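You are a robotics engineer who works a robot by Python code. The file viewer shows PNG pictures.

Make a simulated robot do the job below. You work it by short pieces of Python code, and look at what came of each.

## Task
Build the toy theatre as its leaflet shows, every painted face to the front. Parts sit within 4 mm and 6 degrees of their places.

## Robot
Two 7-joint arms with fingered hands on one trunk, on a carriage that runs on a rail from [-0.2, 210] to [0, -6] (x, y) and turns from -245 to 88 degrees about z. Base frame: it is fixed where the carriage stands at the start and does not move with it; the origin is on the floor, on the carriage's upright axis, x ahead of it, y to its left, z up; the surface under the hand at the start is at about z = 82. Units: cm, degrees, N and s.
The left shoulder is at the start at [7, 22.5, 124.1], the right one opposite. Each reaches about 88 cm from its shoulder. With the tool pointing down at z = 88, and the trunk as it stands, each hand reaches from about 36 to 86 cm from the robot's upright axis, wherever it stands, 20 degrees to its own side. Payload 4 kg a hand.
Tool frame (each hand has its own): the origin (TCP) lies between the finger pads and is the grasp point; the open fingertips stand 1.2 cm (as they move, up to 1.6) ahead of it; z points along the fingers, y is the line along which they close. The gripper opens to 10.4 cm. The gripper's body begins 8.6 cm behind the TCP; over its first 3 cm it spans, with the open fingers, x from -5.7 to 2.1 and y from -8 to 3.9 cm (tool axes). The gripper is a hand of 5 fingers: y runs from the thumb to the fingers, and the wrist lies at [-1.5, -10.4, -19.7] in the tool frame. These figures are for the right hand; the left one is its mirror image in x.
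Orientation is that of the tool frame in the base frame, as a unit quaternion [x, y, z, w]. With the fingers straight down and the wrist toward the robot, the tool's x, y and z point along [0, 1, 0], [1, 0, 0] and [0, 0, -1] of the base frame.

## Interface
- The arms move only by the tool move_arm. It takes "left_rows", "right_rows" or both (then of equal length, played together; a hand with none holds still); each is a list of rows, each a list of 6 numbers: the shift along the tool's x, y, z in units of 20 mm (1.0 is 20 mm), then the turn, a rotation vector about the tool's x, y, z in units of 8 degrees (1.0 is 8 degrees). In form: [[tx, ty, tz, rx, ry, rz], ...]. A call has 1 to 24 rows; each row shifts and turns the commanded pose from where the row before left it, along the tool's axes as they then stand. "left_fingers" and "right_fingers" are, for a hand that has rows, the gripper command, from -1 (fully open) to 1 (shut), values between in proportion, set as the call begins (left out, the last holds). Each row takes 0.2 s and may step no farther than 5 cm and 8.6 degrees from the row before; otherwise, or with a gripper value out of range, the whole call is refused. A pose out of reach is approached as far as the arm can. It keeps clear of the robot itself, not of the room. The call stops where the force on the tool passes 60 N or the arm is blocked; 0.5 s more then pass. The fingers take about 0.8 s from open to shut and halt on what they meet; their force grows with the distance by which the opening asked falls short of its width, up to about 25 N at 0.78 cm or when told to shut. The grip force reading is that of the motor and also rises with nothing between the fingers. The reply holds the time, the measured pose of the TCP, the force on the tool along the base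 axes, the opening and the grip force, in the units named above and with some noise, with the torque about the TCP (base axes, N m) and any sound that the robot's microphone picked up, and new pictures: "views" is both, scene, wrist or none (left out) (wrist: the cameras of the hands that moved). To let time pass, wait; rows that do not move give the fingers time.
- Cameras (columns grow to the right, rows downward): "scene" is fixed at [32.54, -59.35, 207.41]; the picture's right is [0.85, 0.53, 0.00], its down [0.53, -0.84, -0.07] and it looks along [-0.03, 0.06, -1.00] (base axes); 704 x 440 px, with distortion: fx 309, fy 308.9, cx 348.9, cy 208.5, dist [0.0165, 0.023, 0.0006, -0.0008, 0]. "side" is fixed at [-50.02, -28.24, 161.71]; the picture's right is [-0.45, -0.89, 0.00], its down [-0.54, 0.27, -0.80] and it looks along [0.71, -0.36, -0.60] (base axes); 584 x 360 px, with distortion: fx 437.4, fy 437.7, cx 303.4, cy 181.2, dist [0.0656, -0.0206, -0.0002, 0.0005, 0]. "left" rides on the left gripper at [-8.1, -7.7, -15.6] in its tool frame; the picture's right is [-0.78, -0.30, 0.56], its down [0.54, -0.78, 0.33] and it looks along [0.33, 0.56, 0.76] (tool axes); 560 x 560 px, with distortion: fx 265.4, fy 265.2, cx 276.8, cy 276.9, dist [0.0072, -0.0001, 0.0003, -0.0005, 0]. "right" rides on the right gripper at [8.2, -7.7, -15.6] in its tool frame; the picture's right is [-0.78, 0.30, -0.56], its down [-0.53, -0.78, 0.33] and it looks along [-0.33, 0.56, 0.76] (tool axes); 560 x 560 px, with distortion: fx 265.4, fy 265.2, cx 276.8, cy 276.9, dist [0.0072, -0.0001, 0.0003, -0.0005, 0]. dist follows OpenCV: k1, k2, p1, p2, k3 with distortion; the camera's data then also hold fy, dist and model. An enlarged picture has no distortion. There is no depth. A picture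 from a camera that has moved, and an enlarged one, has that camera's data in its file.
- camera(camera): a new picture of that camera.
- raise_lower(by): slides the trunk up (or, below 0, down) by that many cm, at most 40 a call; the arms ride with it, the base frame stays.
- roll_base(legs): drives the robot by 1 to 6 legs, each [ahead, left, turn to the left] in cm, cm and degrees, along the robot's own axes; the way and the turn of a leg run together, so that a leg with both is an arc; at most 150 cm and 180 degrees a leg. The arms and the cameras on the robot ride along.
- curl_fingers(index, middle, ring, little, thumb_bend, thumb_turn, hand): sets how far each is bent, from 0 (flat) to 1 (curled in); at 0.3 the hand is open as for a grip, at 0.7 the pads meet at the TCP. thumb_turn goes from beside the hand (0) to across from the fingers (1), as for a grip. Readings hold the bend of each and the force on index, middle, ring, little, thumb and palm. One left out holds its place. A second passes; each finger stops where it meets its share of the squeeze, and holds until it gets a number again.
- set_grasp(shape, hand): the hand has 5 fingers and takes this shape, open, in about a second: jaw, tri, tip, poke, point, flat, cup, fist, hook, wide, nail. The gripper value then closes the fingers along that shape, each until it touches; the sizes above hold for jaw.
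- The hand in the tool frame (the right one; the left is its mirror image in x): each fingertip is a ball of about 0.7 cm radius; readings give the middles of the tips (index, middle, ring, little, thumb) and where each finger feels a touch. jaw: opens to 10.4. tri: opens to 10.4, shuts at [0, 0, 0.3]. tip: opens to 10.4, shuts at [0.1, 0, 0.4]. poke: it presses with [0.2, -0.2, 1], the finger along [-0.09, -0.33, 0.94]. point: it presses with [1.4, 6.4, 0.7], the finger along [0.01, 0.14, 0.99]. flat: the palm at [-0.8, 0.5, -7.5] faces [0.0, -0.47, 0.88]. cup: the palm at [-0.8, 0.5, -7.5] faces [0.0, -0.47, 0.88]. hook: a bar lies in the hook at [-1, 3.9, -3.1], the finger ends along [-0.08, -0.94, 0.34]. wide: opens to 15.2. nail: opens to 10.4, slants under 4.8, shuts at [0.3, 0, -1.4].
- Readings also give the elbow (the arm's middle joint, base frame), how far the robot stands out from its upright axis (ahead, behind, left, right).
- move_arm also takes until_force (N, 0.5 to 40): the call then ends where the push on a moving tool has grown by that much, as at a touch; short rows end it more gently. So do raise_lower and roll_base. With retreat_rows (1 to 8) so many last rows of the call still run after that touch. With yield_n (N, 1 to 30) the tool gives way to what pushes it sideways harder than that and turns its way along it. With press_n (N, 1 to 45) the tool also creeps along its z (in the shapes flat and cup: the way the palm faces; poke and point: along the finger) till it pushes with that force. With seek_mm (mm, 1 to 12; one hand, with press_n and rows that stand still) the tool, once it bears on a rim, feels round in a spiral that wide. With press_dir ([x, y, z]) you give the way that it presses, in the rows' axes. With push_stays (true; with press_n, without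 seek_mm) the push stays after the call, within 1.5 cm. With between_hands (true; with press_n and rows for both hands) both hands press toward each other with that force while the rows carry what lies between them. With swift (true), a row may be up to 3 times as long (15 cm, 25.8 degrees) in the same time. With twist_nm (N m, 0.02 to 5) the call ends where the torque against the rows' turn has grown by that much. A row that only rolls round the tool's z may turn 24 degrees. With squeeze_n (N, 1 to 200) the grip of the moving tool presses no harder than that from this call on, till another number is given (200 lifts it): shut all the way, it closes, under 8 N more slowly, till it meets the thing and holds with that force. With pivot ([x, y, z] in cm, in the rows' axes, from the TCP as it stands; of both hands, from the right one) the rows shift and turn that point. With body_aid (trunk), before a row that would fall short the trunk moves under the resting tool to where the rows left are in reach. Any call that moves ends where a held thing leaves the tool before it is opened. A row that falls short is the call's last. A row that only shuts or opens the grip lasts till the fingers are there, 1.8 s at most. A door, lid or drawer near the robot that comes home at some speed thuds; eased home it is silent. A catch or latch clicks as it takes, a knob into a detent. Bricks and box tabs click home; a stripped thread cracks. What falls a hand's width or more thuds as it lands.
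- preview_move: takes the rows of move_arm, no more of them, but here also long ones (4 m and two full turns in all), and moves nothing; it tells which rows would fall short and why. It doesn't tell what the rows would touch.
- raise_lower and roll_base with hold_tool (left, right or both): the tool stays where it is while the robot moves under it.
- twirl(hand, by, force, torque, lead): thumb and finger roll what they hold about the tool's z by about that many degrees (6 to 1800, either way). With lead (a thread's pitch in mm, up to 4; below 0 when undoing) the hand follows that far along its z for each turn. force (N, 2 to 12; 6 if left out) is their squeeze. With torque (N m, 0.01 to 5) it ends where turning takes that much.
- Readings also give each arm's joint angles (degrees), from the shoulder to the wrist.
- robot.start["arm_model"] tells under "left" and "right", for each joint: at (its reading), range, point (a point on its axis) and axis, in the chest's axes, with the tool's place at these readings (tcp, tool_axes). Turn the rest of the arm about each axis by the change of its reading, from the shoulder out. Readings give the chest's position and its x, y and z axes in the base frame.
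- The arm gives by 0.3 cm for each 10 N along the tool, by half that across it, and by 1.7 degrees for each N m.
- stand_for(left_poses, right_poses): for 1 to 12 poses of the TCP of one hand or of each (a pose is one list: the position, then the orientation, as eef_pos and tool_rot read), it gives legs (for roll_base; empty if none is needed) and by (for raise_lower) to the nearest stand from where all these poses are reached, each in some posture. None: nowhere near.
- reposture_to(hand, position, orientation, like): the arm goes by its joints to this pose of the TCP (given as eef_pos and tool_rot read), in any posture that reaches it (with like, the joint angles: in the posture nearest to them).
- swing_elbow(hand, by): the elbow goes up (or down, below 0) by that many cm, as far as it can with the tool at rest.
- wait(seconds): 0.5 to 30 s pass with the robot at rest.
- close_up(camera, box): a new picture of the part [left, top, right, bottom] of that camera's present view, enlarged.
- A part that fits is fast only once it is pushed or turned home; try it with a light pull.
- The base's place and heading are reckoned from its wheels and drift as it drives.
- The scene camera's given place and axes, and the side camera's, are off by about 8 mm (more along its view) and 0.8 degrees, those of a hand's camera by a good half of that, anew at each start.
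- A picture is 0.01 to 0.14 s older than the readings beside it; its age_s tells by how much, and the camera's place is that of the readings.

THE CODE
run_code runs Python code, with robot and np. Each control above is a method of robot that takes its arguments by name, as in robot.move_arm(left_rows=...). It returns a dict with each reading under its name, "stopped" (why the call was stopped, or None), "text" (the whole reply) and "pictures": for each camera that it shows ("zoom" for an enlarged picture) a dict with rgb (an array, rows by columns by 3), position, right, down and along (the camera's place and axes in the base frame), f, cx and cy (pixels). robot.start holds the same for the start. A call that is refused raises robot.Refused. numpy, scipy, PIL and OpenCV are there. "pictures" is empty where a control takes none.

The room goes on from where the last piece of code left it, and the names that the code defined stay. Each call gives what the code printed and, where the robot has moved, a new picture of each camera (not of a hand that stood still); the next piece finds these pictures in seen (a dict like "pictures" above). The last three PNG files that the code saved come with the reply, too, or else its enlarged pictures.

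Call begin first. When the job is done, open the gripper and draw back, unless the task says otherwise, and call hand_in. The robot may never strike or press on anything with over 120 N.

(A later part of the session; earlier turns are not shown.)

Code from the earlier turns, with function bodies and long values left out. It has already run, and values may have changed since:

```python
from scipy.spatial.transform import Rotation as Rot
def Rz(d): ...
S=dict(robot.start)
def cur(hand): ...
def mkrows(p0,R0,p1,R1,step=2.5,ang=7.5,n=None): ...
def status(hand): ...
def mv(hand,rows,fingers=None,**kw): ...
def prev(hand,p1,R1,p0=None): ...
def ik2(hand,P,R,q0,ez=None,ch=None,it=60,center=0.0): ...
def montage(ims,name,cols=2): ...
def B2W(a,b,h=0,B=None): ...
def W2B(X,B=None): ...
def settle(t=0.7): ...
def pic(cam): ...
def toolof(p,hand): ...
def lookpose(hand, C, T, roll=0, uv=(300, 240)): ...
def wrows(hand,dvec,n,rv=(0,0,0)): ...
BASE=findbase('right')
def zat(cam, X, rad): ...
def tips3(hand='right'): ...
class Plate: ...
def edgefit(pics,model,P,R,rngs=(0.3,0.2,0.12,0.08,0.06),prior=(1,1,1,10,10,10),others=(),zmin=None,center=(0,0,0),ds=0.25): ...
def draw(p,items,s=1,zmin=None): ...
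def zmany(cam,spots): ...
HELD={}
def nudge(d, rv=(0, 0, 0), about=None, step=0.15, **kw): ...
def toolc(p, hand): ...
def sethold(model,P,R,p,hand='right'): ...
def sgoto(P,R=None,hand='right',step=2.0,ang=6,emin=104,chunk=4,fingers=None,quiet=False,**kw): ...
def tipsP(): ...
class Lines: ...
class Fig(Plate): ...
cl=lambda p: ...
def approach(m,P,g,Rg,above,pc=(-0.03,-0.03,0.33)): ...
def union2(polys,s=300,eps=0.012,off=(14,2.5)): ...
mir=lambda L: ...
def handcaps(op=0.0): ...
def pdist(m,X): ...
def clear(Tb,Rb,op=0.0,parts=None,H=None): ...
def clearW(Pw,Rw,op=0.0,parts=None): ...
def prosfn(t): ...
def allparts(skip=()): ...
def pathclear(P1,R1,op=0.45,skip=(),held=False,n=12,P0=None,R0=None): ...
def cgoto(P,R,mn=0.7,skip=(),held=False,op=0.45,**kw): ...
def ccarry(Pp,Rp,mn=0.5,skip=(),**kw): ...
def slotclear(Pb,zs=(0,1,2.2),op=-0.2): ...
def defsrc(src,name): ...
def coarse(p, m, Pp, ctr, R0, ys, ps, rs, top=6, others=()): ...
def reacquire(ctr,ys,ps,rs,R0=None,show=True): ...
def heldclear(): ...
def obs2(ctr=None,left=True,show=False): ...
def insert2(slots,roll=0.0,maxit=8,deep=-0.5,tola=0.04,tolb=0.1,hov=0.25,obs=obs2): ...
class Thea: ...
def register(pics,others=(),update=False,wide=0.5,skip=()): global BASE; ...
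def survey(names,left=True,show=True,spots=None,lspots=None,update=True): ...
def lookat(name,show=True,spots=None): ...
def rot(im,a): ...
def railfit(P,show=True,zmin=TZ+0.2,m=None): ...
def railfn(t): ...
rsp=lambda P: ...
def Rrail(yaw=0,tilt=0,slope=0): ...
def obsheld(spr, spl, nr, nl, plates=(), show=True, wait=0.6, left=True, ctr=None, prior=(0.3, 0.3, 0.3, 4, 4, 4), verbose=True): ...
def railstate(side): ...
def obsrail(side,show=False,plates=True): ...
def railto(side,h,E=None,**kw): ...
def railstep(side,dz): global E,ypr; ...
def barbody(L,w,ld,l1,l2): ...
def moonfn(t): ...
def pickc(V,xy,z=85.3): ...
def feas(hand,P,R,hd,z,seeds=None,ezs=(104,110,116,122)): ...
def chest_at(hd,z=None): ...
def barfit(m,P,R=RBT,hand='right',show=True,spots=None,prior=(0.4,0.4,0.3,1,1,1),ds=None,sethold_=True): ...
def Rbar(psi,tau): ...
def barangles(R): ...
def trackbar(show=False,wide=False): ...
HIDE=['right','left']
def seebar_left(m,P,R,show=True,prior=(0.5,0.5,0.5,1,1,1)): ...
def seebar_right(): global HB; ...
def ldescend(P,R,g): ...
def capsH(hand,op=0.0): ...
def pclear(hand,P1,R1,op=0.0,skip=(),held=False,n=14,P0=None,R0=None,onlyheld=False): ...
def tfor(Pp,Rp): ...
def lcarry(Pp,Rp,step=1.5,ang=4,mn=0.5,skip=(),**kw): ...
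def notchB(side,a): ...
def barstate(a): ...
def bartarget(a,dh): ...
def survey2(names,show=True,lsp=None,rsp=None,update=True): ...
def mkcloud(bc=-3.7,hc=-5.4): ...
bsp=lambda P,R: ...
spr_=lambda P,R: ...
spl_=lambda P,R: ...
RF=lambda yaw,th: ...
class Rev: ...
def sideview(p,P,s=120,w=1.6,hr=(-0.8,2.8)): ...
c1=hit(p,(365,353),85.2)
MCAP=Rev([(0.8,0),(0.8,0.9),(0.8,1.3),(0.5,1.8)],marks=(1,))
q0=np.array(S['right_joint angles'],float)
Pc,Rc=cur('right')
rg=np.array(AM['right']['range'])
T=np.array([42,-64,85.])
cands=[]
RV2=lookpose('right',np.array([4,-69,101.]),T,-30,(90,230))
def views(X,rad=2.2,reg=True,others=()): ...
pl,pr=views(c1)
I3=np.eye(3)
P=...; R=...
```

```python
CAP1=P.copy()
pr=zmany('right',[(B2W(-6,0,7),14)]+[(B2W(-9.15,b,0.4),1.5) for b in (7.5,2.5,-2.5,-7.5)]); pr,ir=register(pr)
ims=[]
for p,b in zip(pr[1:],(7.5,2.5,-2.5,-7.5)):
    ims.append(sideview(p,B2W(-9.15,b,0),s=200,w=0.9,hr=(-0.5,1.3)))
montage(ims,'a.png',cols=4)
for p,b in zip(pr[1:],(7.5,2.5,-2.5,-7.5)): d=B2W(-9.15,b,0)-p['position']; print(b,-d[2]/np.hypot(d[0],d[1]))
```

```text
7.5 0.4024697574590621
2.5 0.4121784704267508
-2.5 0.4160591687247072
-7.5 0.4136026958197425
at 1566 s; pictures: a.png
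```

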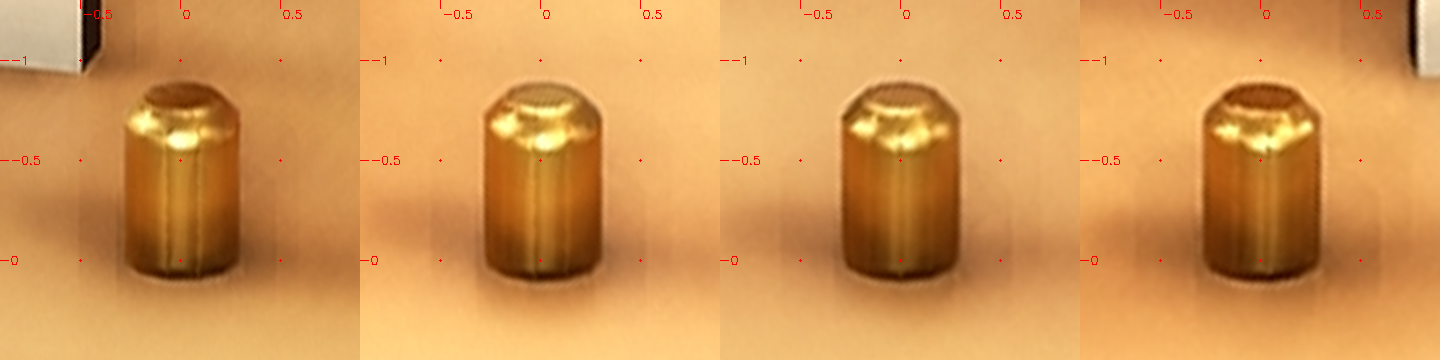

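```python
MPEG=Rev([(0.3,0),(0.3,0.68),(0.18,0.8)])
def capsTip(op=0.7):
    Q,Rr,I=capsH('left',op); Q=Q.copy()
    Q[I<2]+=[0.85,0,0.05]; Q[I==2]+=[0.4,0,0]
    keep=(I<3)|(I>5); Q,Rr,I=Q[keep],Rr[keep],I[keep]; A=np.array
    pts=[A([.93,-.41,-4.65]),A([.95,.5,-3.1]),A([.95,3.1,-3.5]),A([.9,3.3,-8.3])]
    E=np.concatenate([np.linspace(pts[i],pts[i+1],10) for i in range(3)])
    return np.r_[Q,E],np.r_[Rr,np.full(len(E),0.85)],np.r_[I,np.full(len(E),4)]
pcc=np.array([0,-0.1,0.36])
for th in (30,35,40):
    Rf=RF(-90+BASE[3],th)
    for b in (-7.5,-2.5,2.5,7.5):
        print(th,b,[clear(W2B(B2W(-9.15,b,h)-Rf@pcc),Rz(-BASE[3])@Rf,H=capsTip(1.3))[:2] for h in (0.9,3.5)])
```

```text
30 -7.5 [[(0.15, 'floor', 0), (0.24, 'pros', 10)], [(0.2, 'railR', 11), (0.24, 'pros', 10)]]
30 -2.5 [[(0.15, 'floor', 0), (1.6, 'pros', 17)], [(0.83, 'pros', 11), (2.66, 'bunt', 10)]]
30 2.5 [[(0.15, 'floor', 0), (1.82, 'pros', 17)], [(1.02, 'pros', 11), (2.39, 'railL', 18)]]
30 7.5 [[(0.15, 'floor', 0), (0.58, 'pros', 10)], [(0.28, 'pros', 10), (1.46, 'railL', 17)]]
35 -7.5 [[(0.16, 'floor', 0), (0.81, 'pros', 10)], [(0.8, 'pros', 10), (0.87, 'railR', 11)]]
35 -2.5 [[(0.16, 'floor', 0), (2.24, 'pros', 11)], [(1.26, 'pros', 10), (2.76, 'floor', 0)]]
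35 2.5 [[(0.16, 'floor', 0), (2.68, 'pros', 17)], [(1.63, 'pros', 11), (2.76, 'floor', 0)]]
35 7.5 [[(0.16, 'floor', 0), (1.11, 'pros', 10)], [(0.81, 'pros', 10), (2.31, 'railL', 9)]]
40 -7.5 [[(0.16, 'floor', 0), (1.37, 'pros', 10)], [(1.37, 'pros', 10), (1.53, 'railR', 11)]]
40 -2.5 [[(0.16, 'floor', 0), (2.68, 'pros', 10)], [(1.72, 'pros', 10), (2.76, 'floor', 0)]]
40 2.5 [[(0.16, 'floor', 0), (3.55, 'pros', 17)], [(2.2, 'pros', 11), (2.76, 'floor', 0)]]
40 7.5 [[(0.16, 'floor', 0), (1.48, 'pros', 12)], [(1.37, 'pros', 10), (2.76, 'floor', 0)]]
at 1566 s; pictures: none, as the robot has not moved
```

```python
RFc=RF(-89,40); ZT=84.27
def capfit(P0,zfix=None,show=False,R0=np.eye(3),prior=None):
    p=zat('left',np.array(P0)+[0,0,0.9],2.2); best=None; P0=np.array(P0,float)
    if zfix is not None: P0[2]=zfix
    for d in ([0,0,0],[0,.3,0],[0,-.3,0],[.4,0,0],[-.4,0,0],[.4,.3,0],[.4,-.3,0],[-.4,.3,0],[-.4,-.3,0],[0,.6,0],[0,-.6,0],[.8,0,0],[-.8,0,0]):
        o=edgefit([p],MCAP,P0+d,R0,rngs=(0.3,0.2,0.1,0.06,0.05),prior=prior or (0.5,0.5,0.005,0.2,0.2,0.01),center=(0,0,0.9))
        if best is None or o[2]['inl']>best[2]['inl']: best=o
        if o[2]['inl']>0.88*o[2]['ntot']: break
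    P,R,info=best; sethold(MCAP,P,R,p,'left'); HELD['pics']=[p]
    print('cap',P,'inl %d/%d'%(info['inl'],info['ntot']),'tips',np.round(tipsP()[[0,4]],2).tolist())
    if show: montage([draw(p,[(MCAP,P,R,(255,0,0))])],'a.png',cols=1)
    return P
def capto(P,h,step=0.4,uf=2):
    rows=mkrows(HELD['Pt'],HELD['Rt'],P+[0,0,h]-RFc@pcc,RFc,step,2); r=mv('left',rows,until_force=uf); settle(0.6); return r
sgoto(CAP1+[0,0,4.5]-RFc@pcc,RFc,hand='left',step=1,ang=3,chunk=8,fingers=0.42); settle(0.5)
P=capfit(CAP1,ZT); capto(P,2.4); P=capfit(P,ZT,show=True); print(tips3('left'))
```

```text
left p=[ 36.55 -56.62  89.22] F=[-0.1 -0.3 -0.3] M=[ 0.01 -0.02  0.  ] gap=2.77 ff=0.1 q=[  82.   21. -119.   93.   25.  -75.   64.] elbow [45.78, -28.95, 122.29] err 0.22 0.2
cap [ 36.97 -56.61  84.27] inl 128/131 tips [[-0.19, -2.27, 4.71], [-0.39, 2.3, 4.82]]
cap [ 36.88 -56.74  84.27] inl 127/130 tips [[0.26, -2.42, 2.18], [0.07, 2.15, 2.36]]
idx [-0.01  2.29  0.4 ] mid [ 0.93 -0.41 -4.65] th [ 0.   -2.28  0.23] f [0.  0.  0.1] gap 2.77
at 1570 s; pictures: scene, left, side, a.png
```

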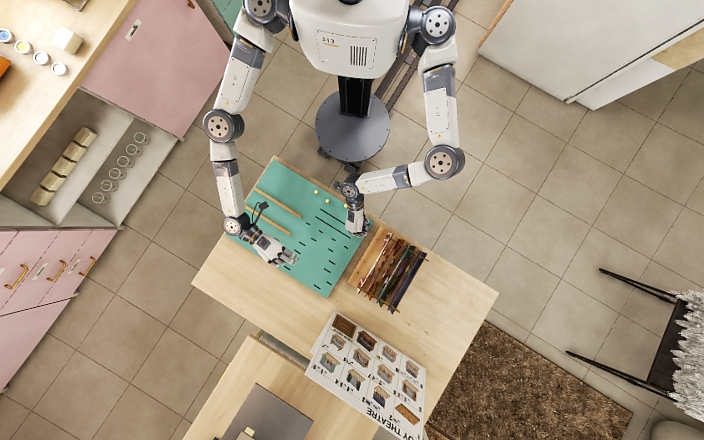

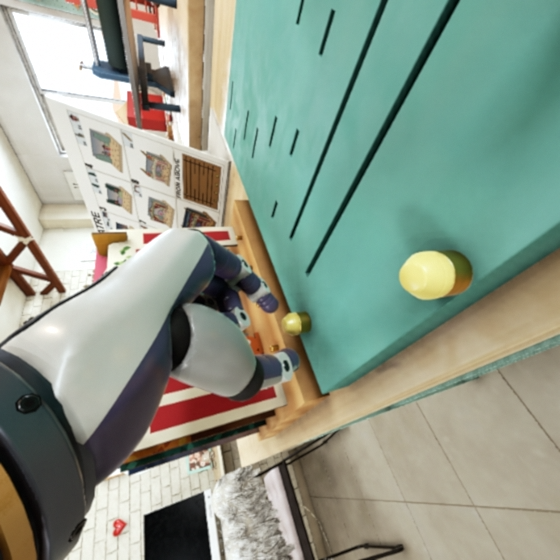

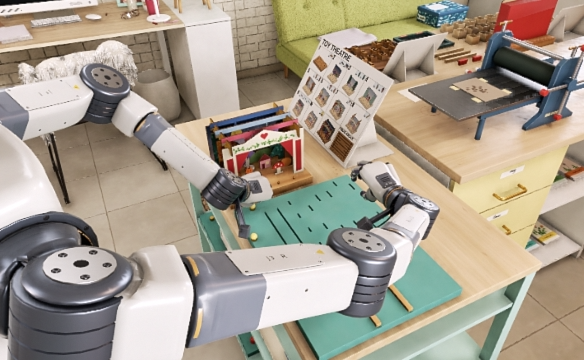

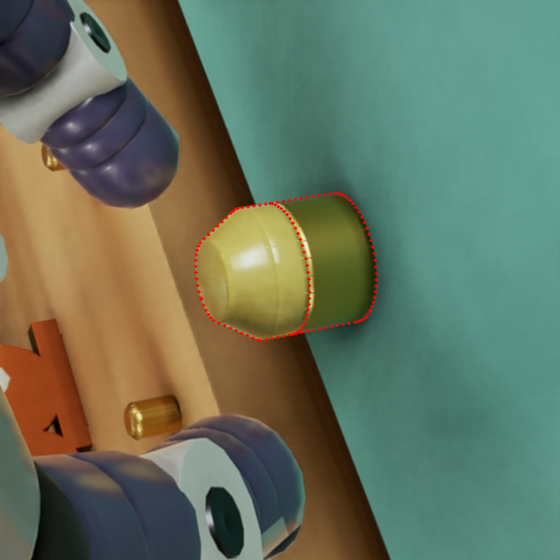

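```python
for i in range(3): P_=capfit(P,None,prior=(1,1,1,0.2,0.2,0.01))
mv('left',wrows('left',[-0.15,0,-1.1],4),until_force=1.5)
r=mv('left',wrows('left',[0,0,-0.9],9),until_force=1.8); settle(0.5); print(status('left'),tips3('left'))
for i in range(3): P_=capfit(P,None,prior=(1,1,1,0.2,0.2,0.01),show=i==2)
```

```text
cap [ 36.84 -56.72  84.29] inl 129/130 tips [[0.3, -2.44, 2.16], [0.11, 2.13, 2.33]]
cap [ 36.84 -56.72  84.3 ] inl 128/130 tips [[0.31, -2.44, 2.16], [0.11, 2.13, 2.33]]
cap [ 36.84 -56.72  84.3 ] inl 129/130 tips [[0.31, -2.44, 2.16], [0.11, 2.13, 2.33]]
STOPPED: stopped in row 5 (left hand): the force on the tool changed by as much as was asked; the commanded pose now lies on the row's line, as far along as the tool got
left p=[ 36.74 -56.73  85.32] F=[-0.1  0.6  0.5] M=[-0.01 -0.01  0.02] gap=2.83 ff=0.1 q=[  78.   19. -120.   88.   22.  -73.   65.] idx [-0.01  2.29  0.4 ] mid [ 0.93 -0.41 -4.65] th [ 0.   -2.28  0.23] f [0.2 0.  0.1] gap 2.83
cap [ 36.69 -56.7   84.33] inl 130/131 tips [[0.17, -2.44, 0.8], [-0.02, 2.12, 0.97]]
cap [ 36.69 -56.7   84.33] inl 130/131 tips [[0.17, -2.44, 0.8], [-0.02, 2.12, 0.97]]
cap [ 36.69 -56.7   84.33] inl 130/131 tips [[0.17, -2.44, 0.8], [-0.02, 2.12, 0.97]]
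at 1573 s; pictures: scene, left, side, a.png
```

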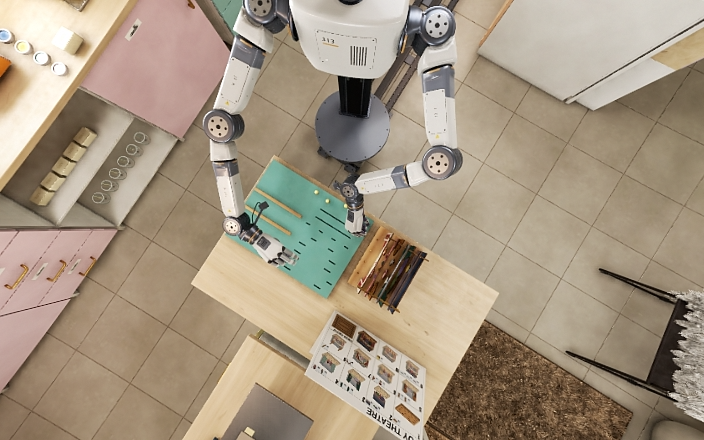

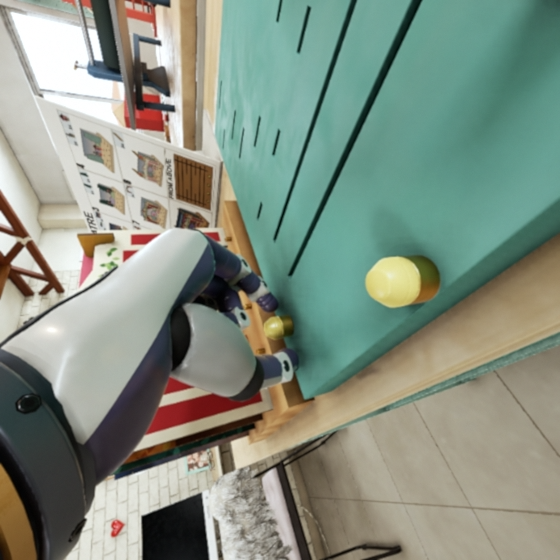

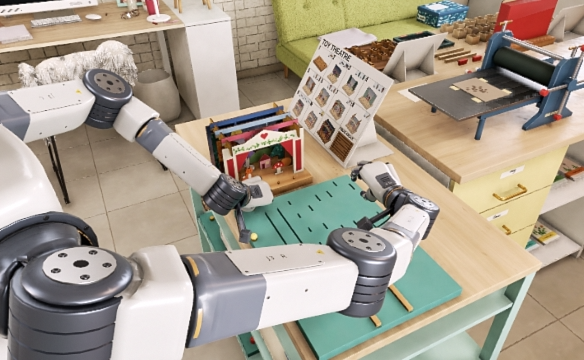

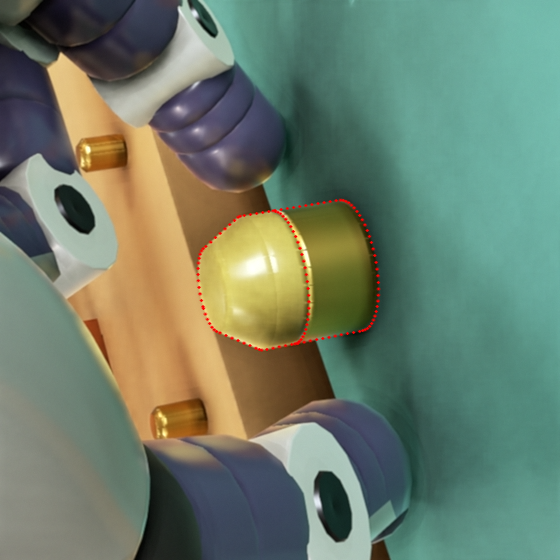

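```python
mv('left',wrows('left',[0,0,0.1],1)); 
mv('left',[[0]*6]*6,fingers=1.0,squeeze_n=6)
for i in range(3): settle(0.5); print(tips3('left'))
def captrack(show=False):
    p0=pic('left'); Pt,Rt=toolc(p0,'left'); P=Pt+Rt@HELD['t']; R=Rt@HELD['R']; p=zat('left',P+R@[0,0,0.8],2.0); best=None
    for v in ([0,0,0],[8,0,0],[-8,0,0],[0,10,0],[0,-10,0],[0,22,0],[0,-22,0]):
        R1=Rot.from_rotvec(np.radians(v)).as_matrix()@R
        o=edgefit([p],MCAP,P+R@[0,0,0.9]-R1@[0,0,0.9],R1,rngs=(0.25,0.15,0.1,0.06,0.05),prior=(0.3,0.3,0.3,8,8,0.01),center=(0,0,0.9))
        if best is None or o[2]['inl']>best[2]['inl']: best=o
        if o[2]['inl']>0.85*o[2]['ntot']: break
    P,R,info=best; sethold(MCAP,P,R,p,'left')
    print('cap',P,'tilt',np.round(np.degrees(R[:2,2]),1),'inl %d/%d'%(info['inl'],info['ntot']),'tips',np.round(tipsP()[[0,4]],2).tolist(),np.array(S['left_finger forces'])[[0,4]],info['sd'][:5])
    if show: montage([p['rgb'],draw(p,[(MCAP,P,R,(255,0,0))])],'a.png')
    return P,R
captrack()
mv('left',wrows('left',[0,0,1.5],6),until_force=4); settle(0.6); P,R=captrack(True); print(status('left'))
```

```text
idx [-0.04  1.3   0.36] mid [ 0.86 -0.2  -5.84] th [ 0.01 -1.21  0.26] f [5.9 0.  5.7] gap 1.07
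idx [-0.04  1.3   0.36] mid [ 0.86 -0.2  -5.84] th [ 0.01 -1.21  0.26] f [5.9 0.1 5.7] gap 1.07
idx [-0.04  1.3   0.36] mid [ 0.86 -0.2  -5.84] th [ 0.01 -1.21  0.26] f [5.9 0.1 5.7] gap 1.07
cap [ 36.66 -56.75  84.38] tilt [-0.2 -0.6] inl 73/74 tips [[0.2, -1.38, 0.92], [0.13, 1.13, 1.03]] [5.9 5.7] [0.11 0.05 0.05 1.09 1.1 ]
cap [ 36.87 -56.76  85.81] tilt [-4.2  0.7] inl 64/64 tips [[0.13, -1.33, 0.92], [0.07, 1.18, 1.08]] [6.  5.6] [0.13 0.07 0.06 1.4  1.33]
left p=[ 36.7  -56.8   86.96] F=[ 0.5  0.  -0.5] M=[ 0.01 -0.01  0.06] gap=1.07 ff=6.2 q=[  79.   20. -119.   90.   23.  -74.   64.]
at 1580 s; pictures: scene, left, side, a.png
```

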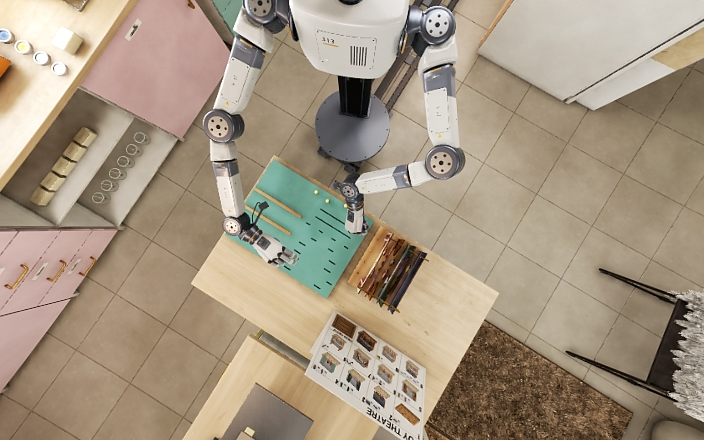

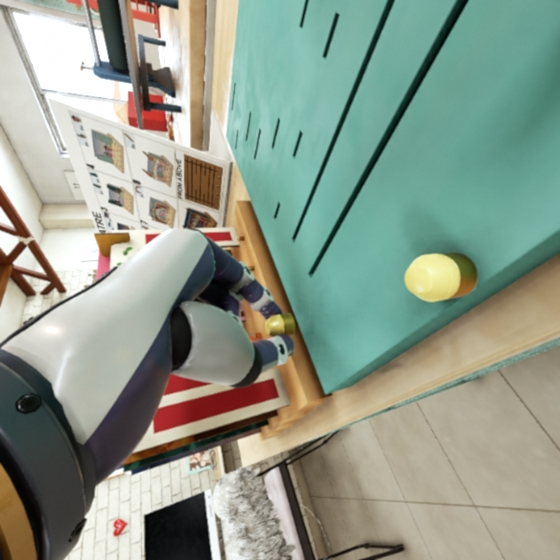

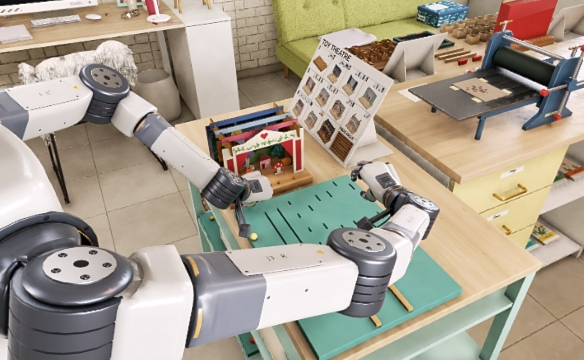

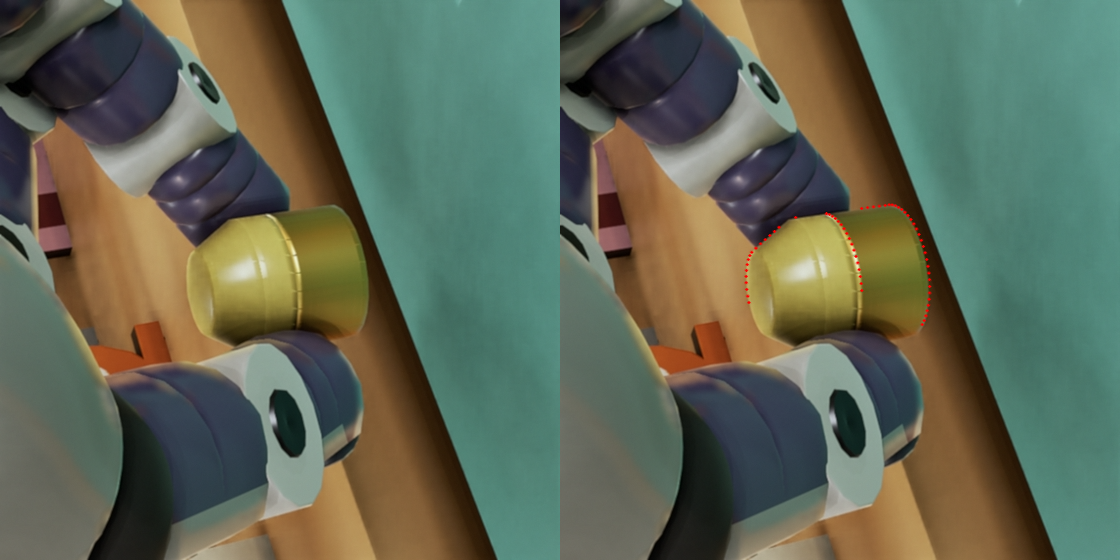

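```python
def capcarry(Pw,step=1.0,uf=3,mn=0.4):
    Pt=np.asarray(Pw,float)-RFc@HELD['t']; P0,R0=cur('left'); H=capsTip(0.4)
    c=min(clear(W2B(P0+(Pt-P0)*u),Rz(-BASE[3])@RFc,H=H)[0] for u in np.linspace(0.1,1,8)); print('clear',c)
    if c[0]<mn: raise RuntimeError('tight')
    return sgoto(Pt,RFc,hand='left',step=step,ang=3,chunk=8,until_force=uf)
capcarry([36.5,-58,88]); capcarry(B2W(-11,-7.5,3.2),step=1.5); capcarry(B2W(-9.15,-7.5,2.0),step=0.5); settle(0.6)
P,R=captrack(True)
```

```text
clear (1.71, 'floor', 0)
left p=[ 36.38 -58.03  89.08] F=[-0.1  0.   0. ] M=[-0.01  0.    0.02] gap=1.07 ff=6.2 q=[  81.   20. -117.   90.   25.  -74.   62.] elbow [45.21, -29.3, 121.64] err 0.18 0.4
clear (2.67, 'railR', 11)
left p=[ 41.61 -72.43  89.26] F=[-1.1  0.1 -0.1] M=[-0.04  0.03  0.  ] gap=1.12 ff=6.0 q=[  76.    4. -112.   42.   37.  -50.   40.] elbow [36.47, -34.0, 118.87] err 0.35 0.1
clear (1.31, 'pros', 10)
left p=[ 43.74 -72.45  87.59] F=[1.  0.5 0.4] M=[-0.02 -0.04 -0.02] gap=1.15 ff=5.8 q=[  74.    3. -112.   37.   37.  -46.   38.] elbow [35.71, -33.8, 117.59] err 0.28 0.1
cap [ 43.78 -72.54  86.33] tilt [-4.7  0. ] inl 67/67 tips [[0.05, -1.24, 0.9], [0.02, 1.27, 1.12]] [5.4 5.2] [0.11 0.05 0.05 1.2  1.22]
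at 1591 s; pictures: scene, left, side, a.png
```

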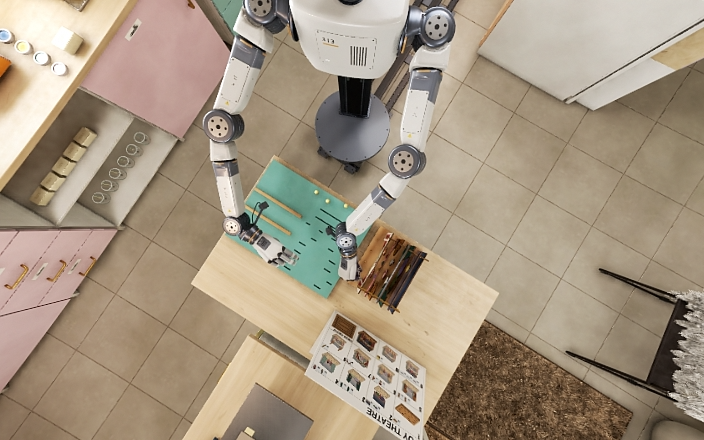

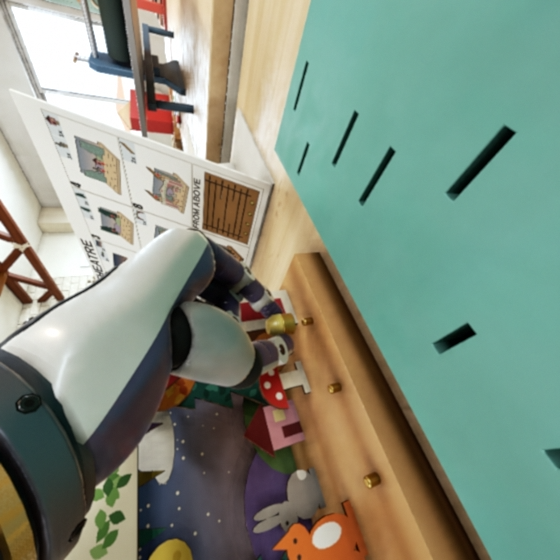

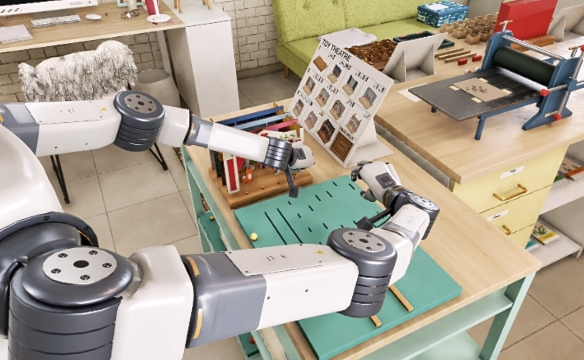

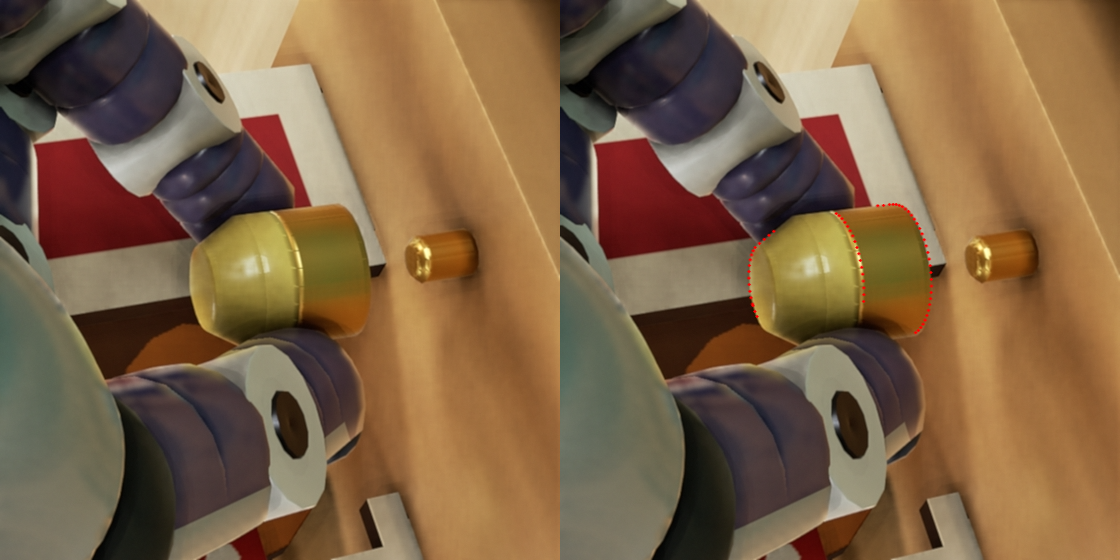

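```python
def capobs(b,show=True,wait=0.6,pegfix=True):
    global HIDE
    if wait: settle(wait)
    Pt,Rt=toolof(pic('left'),'left'); Pc=Pt+Rt@HELD['t']; mid=(Pc+[0,0,1.4]+B2W(-9.15,b,0))/2
    pl=zmany('left',[(B2W(-7,b+1,3),14),(mid,2.3)]); pr=zmany('right',[(B2W(-6,0,7),14),(mid,2.3)])
    pl,il=register(pl,update=True); pr,ir=register(pr)
    G=B2W(-9.15,b,0); Pt,Rt=toolc(pl[1],'left'); P=Pt+Rt@HELD['t']; R=Rt@HELD['R']; H0=HIDE; HIDE=[]; ps=[]; msg=''
    try:
        for p in (pl[1],pr[1]):
            best=None; q=dict(p)
            if pegfix:
                v=G-p['position']; v/=np.linalg.norm(v); u=np.cross(v,[0,0,1.]); u/=np.linalg.norm(u); w=np.cross(u,v)
                for d in (0*u,.1*u,-.1*u,.1*w,-.1*w):
                    o=edgefit([p],MPEG,G+d,np.eye(3),rngs=(0.12,0.08,0.05,0.04),prior=(0.1,0.1,0.1,0.01,0.01,0.01),others=[(MCAPS,P,R@Rz(np.degrees(np.arctan2(v[1],v[0]))))])
                    if best is None or o[2]['inl']>best[2]['inl']: best=o
                d=best[0]-G; d-=v*(d@v); ok=best[2]['inl']>=max(12,0.65*best[2]['ntot']) and np.linalg.norm(d)<0.25
                if ok: q['position']=p['position']-d
                msg+=' peg %d/%d (%.2f,%.2f)%s'%(best[2]['inl'],best[2]['ntot'],d@u,d@w,'' if ok else ' unused')
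            ps.append(q)
        best=None
        for d in ([0,0,0],[.15,0,0],[-.15,0,0],[0,.15,0],[0,-.15,0],[0,0,.15],[0,0,-.15]):
            o=edgefit(ps,MCAP,P+d,R,rngs=(0.2,0.12,0.08,0.05,0.04),prior=(0.3,0.3,0.3,8,8,0.01),center=(0,0,0.9))
            if best is None or o[2]['inl']>best[2]['inl']: best=o
            if o[2]['inl']>0.82*o[2]['ntot']: break
        P,R,info=best; e=Rz(-BASE[3])@(P-G)
        if show: montage([draw(p,[(MCAP,P,R,(255,0,0)),(MPEG,G,np.eye(3),(0,0,255))]) for p in ps],'a.png')
    finally: HIDE=H0
    sethold(MCAP,P,R,ps[0],'left')
    print('reg %d/%d %d/%d'%(il['inl'],il['ntot'],ir['inl'],ir['ntot']),msg,'| cap',np.round(e,2),'tilt',np.round(np.degrees((Rz(-BASE[3])@R)[:2,2]),1),'%d/%d'%(info['inl'],info['ntot']),'sd',np.round(info['sd'][:5],2),'F',np.array(S['left_contact_force']),np.array(S['left_finger forces'])[[0,4]])
    return e,R
MCAPS=Plate([(0.8,-0.35),(0.8,1.8),(-0.8,1.8),(-0.8,-0.35)])
e,R=capobs(-7.5)
```

```text
reg 548/769 829/1278  peg 41/41 (-0.04,0.01) peg 40/40 (0.00,0.02) | cap [-0.2   0.05  1.87] tilt [-4.4 -0.1] 220/259 sd [0.03 0.01 0.01 0.62 0.84] F [0.1 0.2 0.5] [5.4 5.2]
at 1591 s; pictures: scene, side, a.png
```

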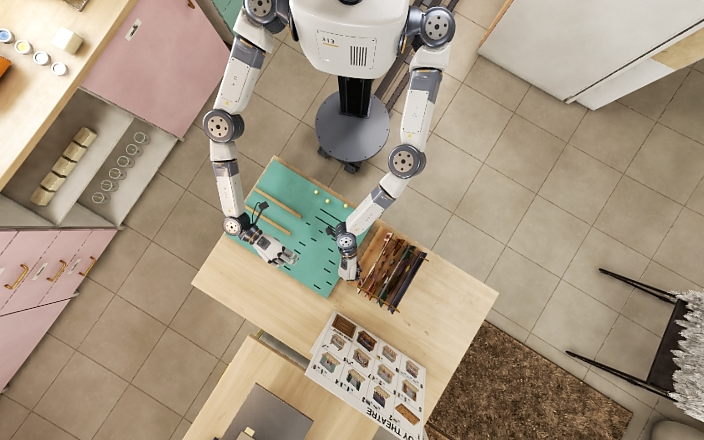

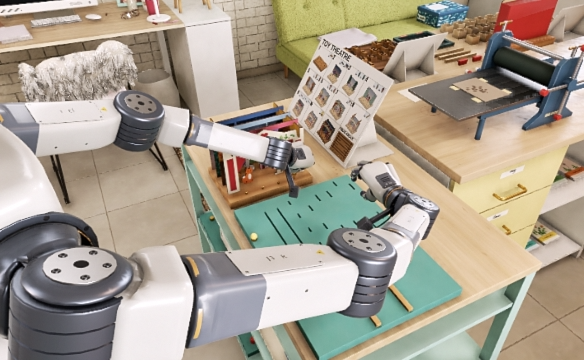

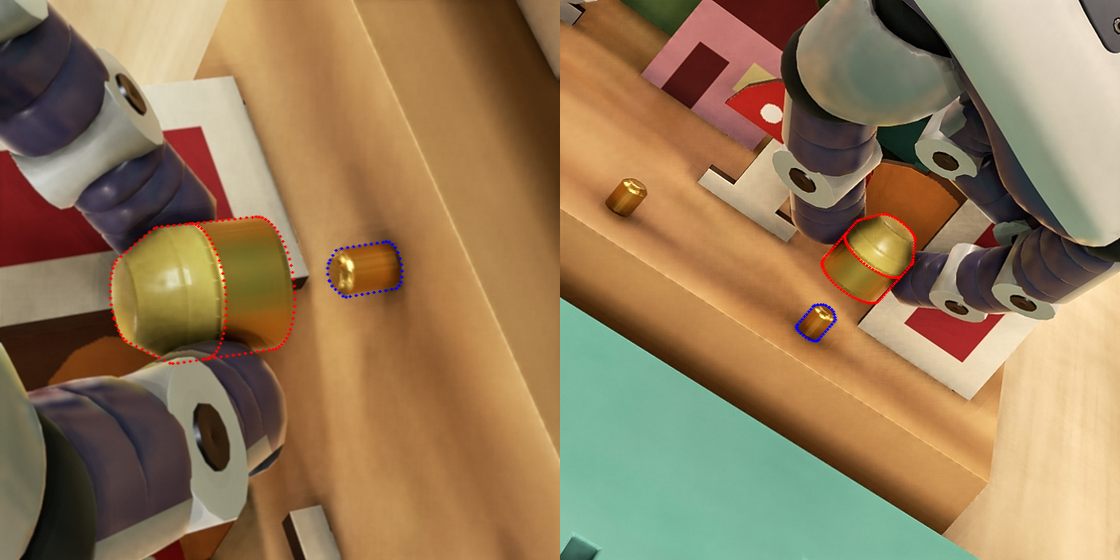

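```python
nudge([-e[0],-e[1],1.05-e[2]],rv=(0,3,0),about=HELD['P'],step=0.2,until_force=1.8)
e,R=capobs(-7.5)
```

```text
reg 501/709 755/1221  peg 21/21 (-0.04,0.01) peg 17/24 (-0.02,0.02) | cap [-0.02  0.02  1.05] tilt [-1.4 -0.4] 224/259 sd [0.02 0.01 0.01 0.61 0.84] F [ 0.7 -0.5  0. ] [5.4 5.3]
at 1593 s; pictures: scene, left, side, a.png
```

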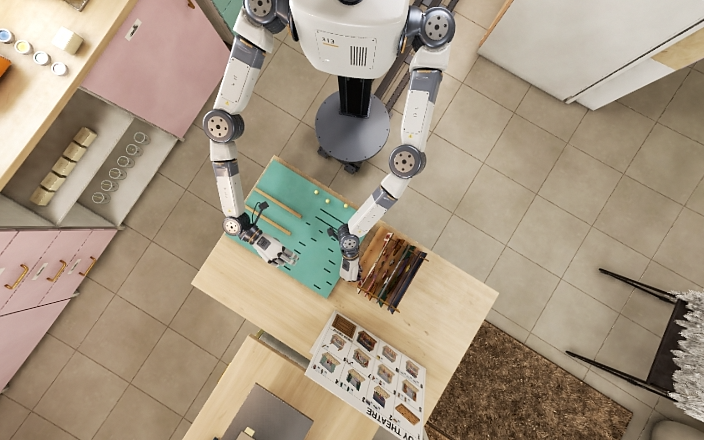

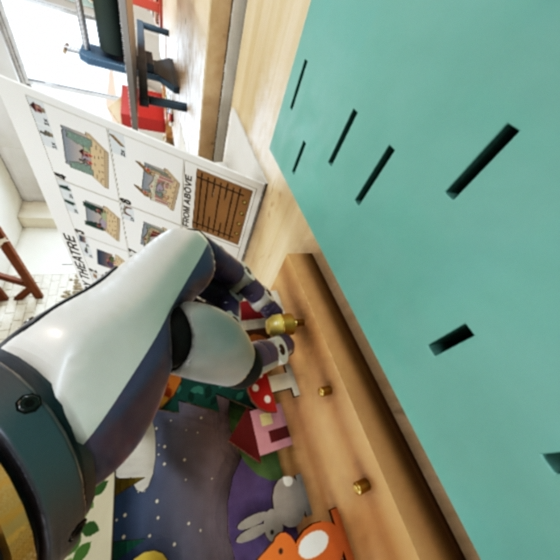

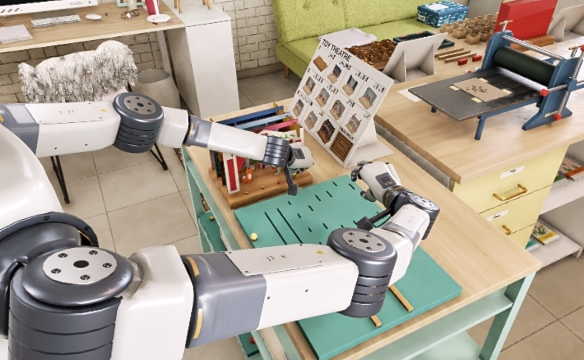

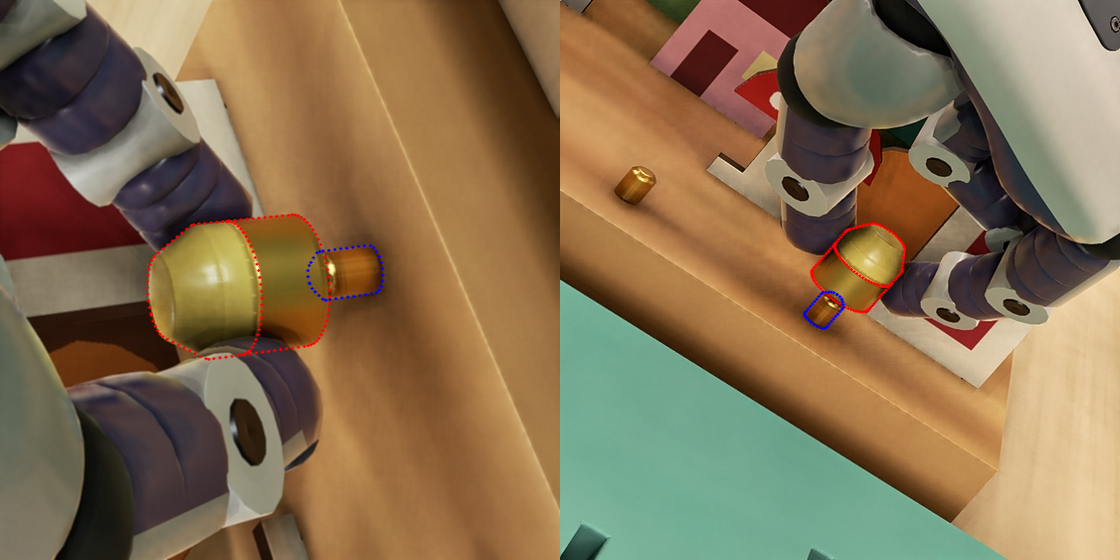

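```python
r=nudge([-e[0],-e[1],0.4-e[2]],step=0.08,until_force=1.8)
e,R=capobs(-7.5); print(status('left'))
```

```text
STOPPED: stopped in row 8 (left hand): the force on the tool changed by as much as was asked; the commanded pose now lies on the row's line, as far along as the tool got
reg 459/665 717/1169  peg 13/13 (-0.03,0.01) peg 15/18 (-0.03,-0.11) | cap [ 0.09 -0.04  0.62] tilt [-5.   0.4] 184/261 sd [0.03 0.01 0.02 0.85 1.21] F [1.  0.8 0.9] [2.8 2.7]
left p=[ 43.83 -72.46  86.29] F=[1.  0.8 0.9] M=[ 0.02 -0.02  0.02] gap=1.00 ff=3.3 q=[  73.    3. -110.   34.   39.  -43.   36.]
at 1596 s; pictures: scene, left, side, a.png
```

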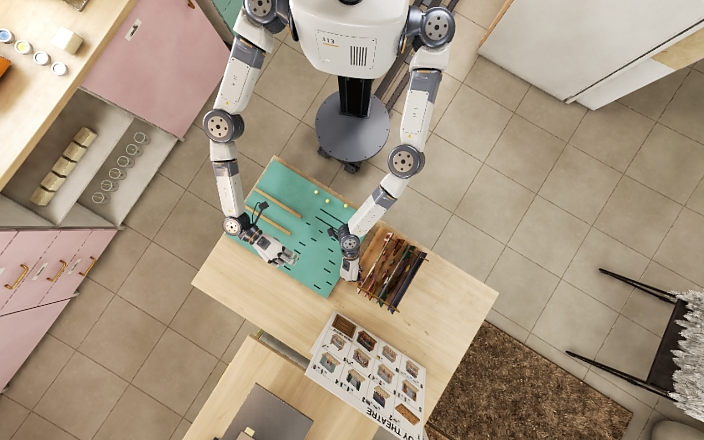

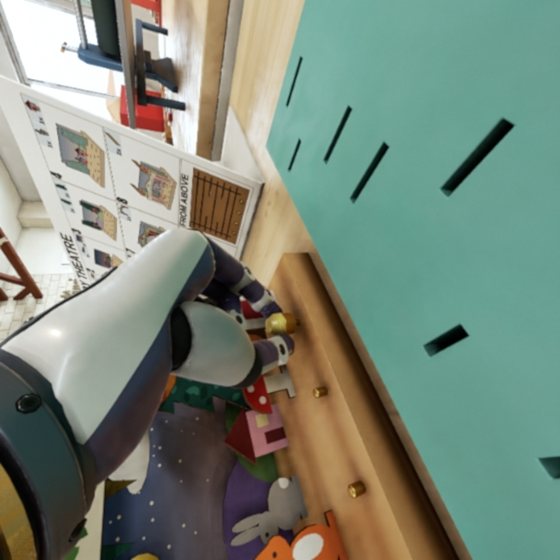

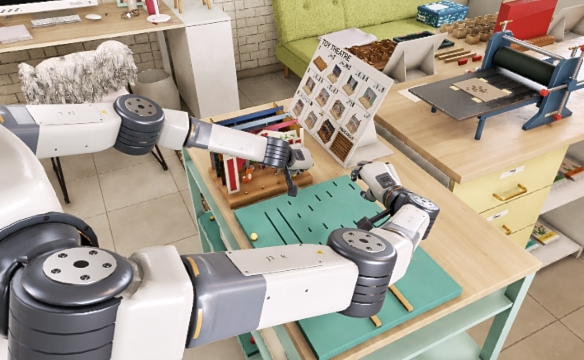

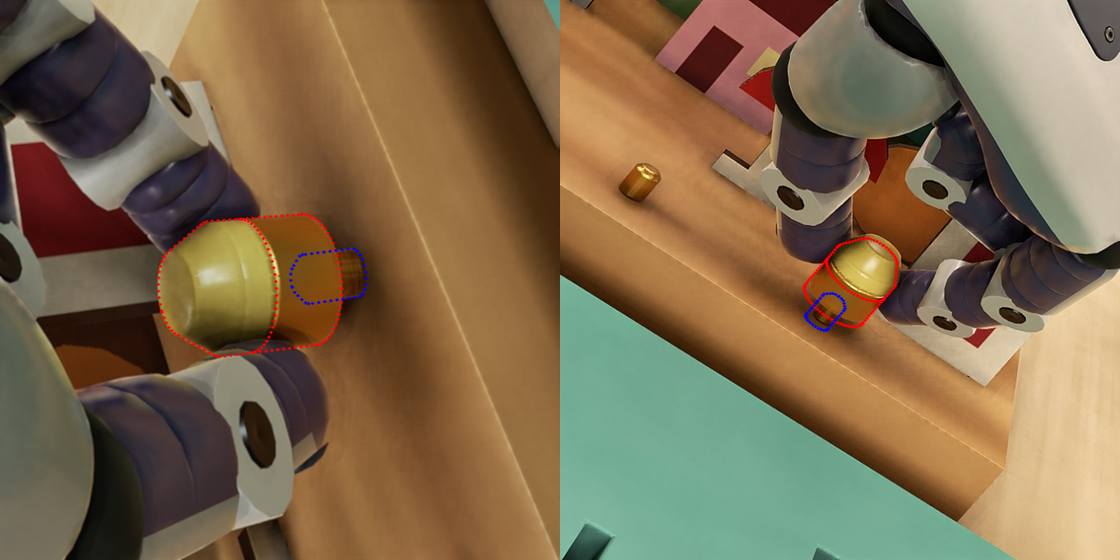

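```python
r=settle(1.5); print(r['left_contact_force'],r.get('left_mean force'),r['left_moment'],tips3('left')); print(r['text'][:600])
e,R=capobs(-7.5,pegfix=False,wait=0)
```

```text
[0.4, -0.8, 0.8] [0.21, -0.04, 0.61] [0.01, 0.0, 0.04] idx [-0.09  1.47  0.37] mid [ 0.86 -0.35 -5.46] th [ 0.01 -1.25  0.25] f [3.  0.1 2.8] gap 1.00
clock: 1597.5
left_eef_pos: [43.83, -72.46, 86.3]
left_tool_rot: [0.949, 0.009, 0.316, -0.004]
left_contact_force: [0.4, -0.8, 0.8]
left_mean force: [0.21, -0.04, 0.61]
left_moment: [0.01, 0.0, 0.04]
left_finger_gap: 1.0
left_finger_force: 2.9
left_shape: tip
left_bend: [0.64, 0.97, 0.99, 1.0, 0.67, 1.0]
left_finger forces: [3.0, 0.1, 0.0, 0.1, 2.8, 0.0]
left_fingertips: [[-0.09, 1.47, 0.37], [0.86, -0.35, -5.46], [2.49, -0.63, -6.07], [3.62, -0.66, -6.75], [0.01, -1.25, 0.25]]
left_touch: [[-0.21, 0.9, 0.26], -, -, -, [-0.21, -0.62, 0.16]]
left_joint angles: [72.6, 2.8, -110.3, 33.8, 38.9, -4
reg 466/674 720/1162  | cap [ 0.17 -0.03  0.66] tilt [-9.   1.9] 237/263 sd [0.02 0.01 0.01 0.67 0.97] F [ 0.4 -0.8  0.8] [3.  2.8]
at 1597 s; pictures: scene, side, a.png
```

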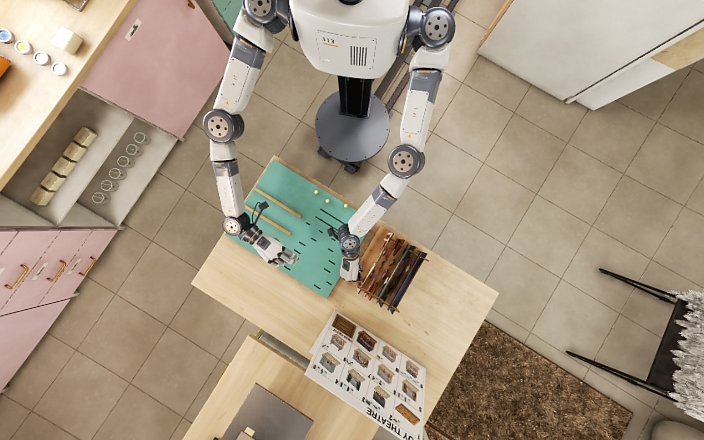

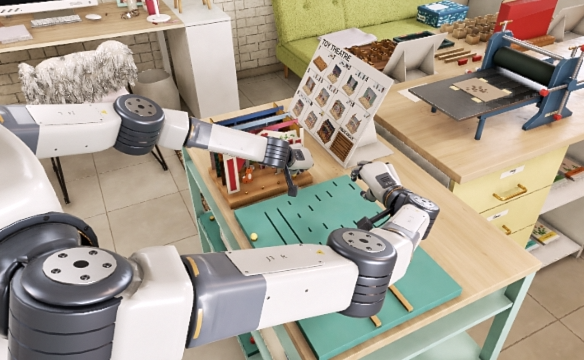

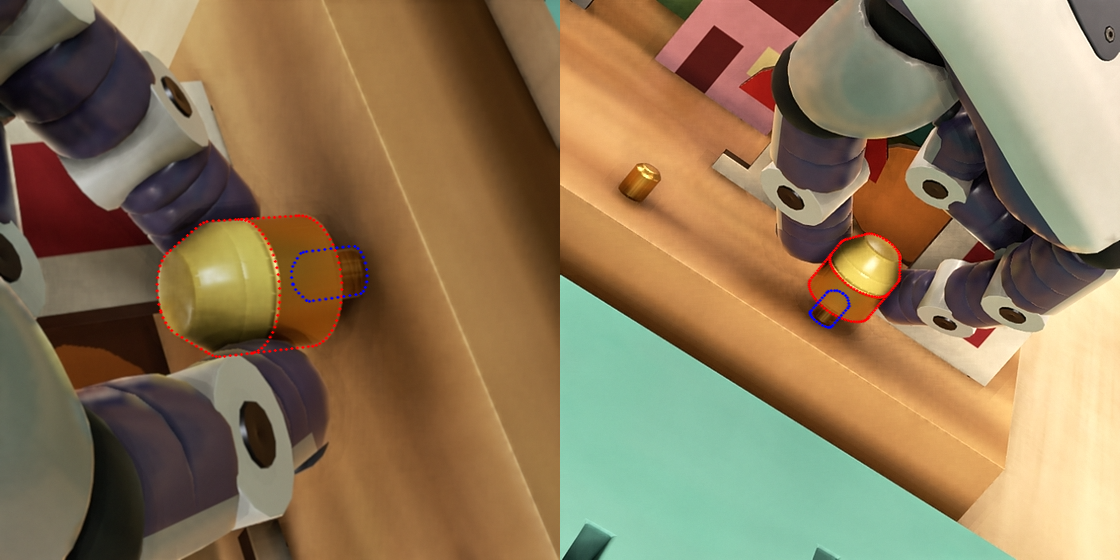

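```python
nudge([0.12,0,0.0],step=0.06,until_force=2.5); r=settle(1.0); print(r['left_mean force'],tips3('left'))
e,R=capobs(-7.5,pegfix=False,wait=0)
```

```text
[-0.28, -0.47, 0.17] idx [-0.09  1.47  0.37] mid [ 0.86 -0.35 -5.46] th [-0.1  -1.16  0.29] f [3.  0.  2.5] gap 1.01
reg 465/676 695/1163  | cap [ 0.19 -0.04  0.65] tilt [-6.6  3.5] 235/262 sd [0.02 0.01 0.01 0.66 0.96] F [ 1.3 -0.3  0.4] [3.  2.5]
at 1599 s; pictures: scene, side, a.png
```

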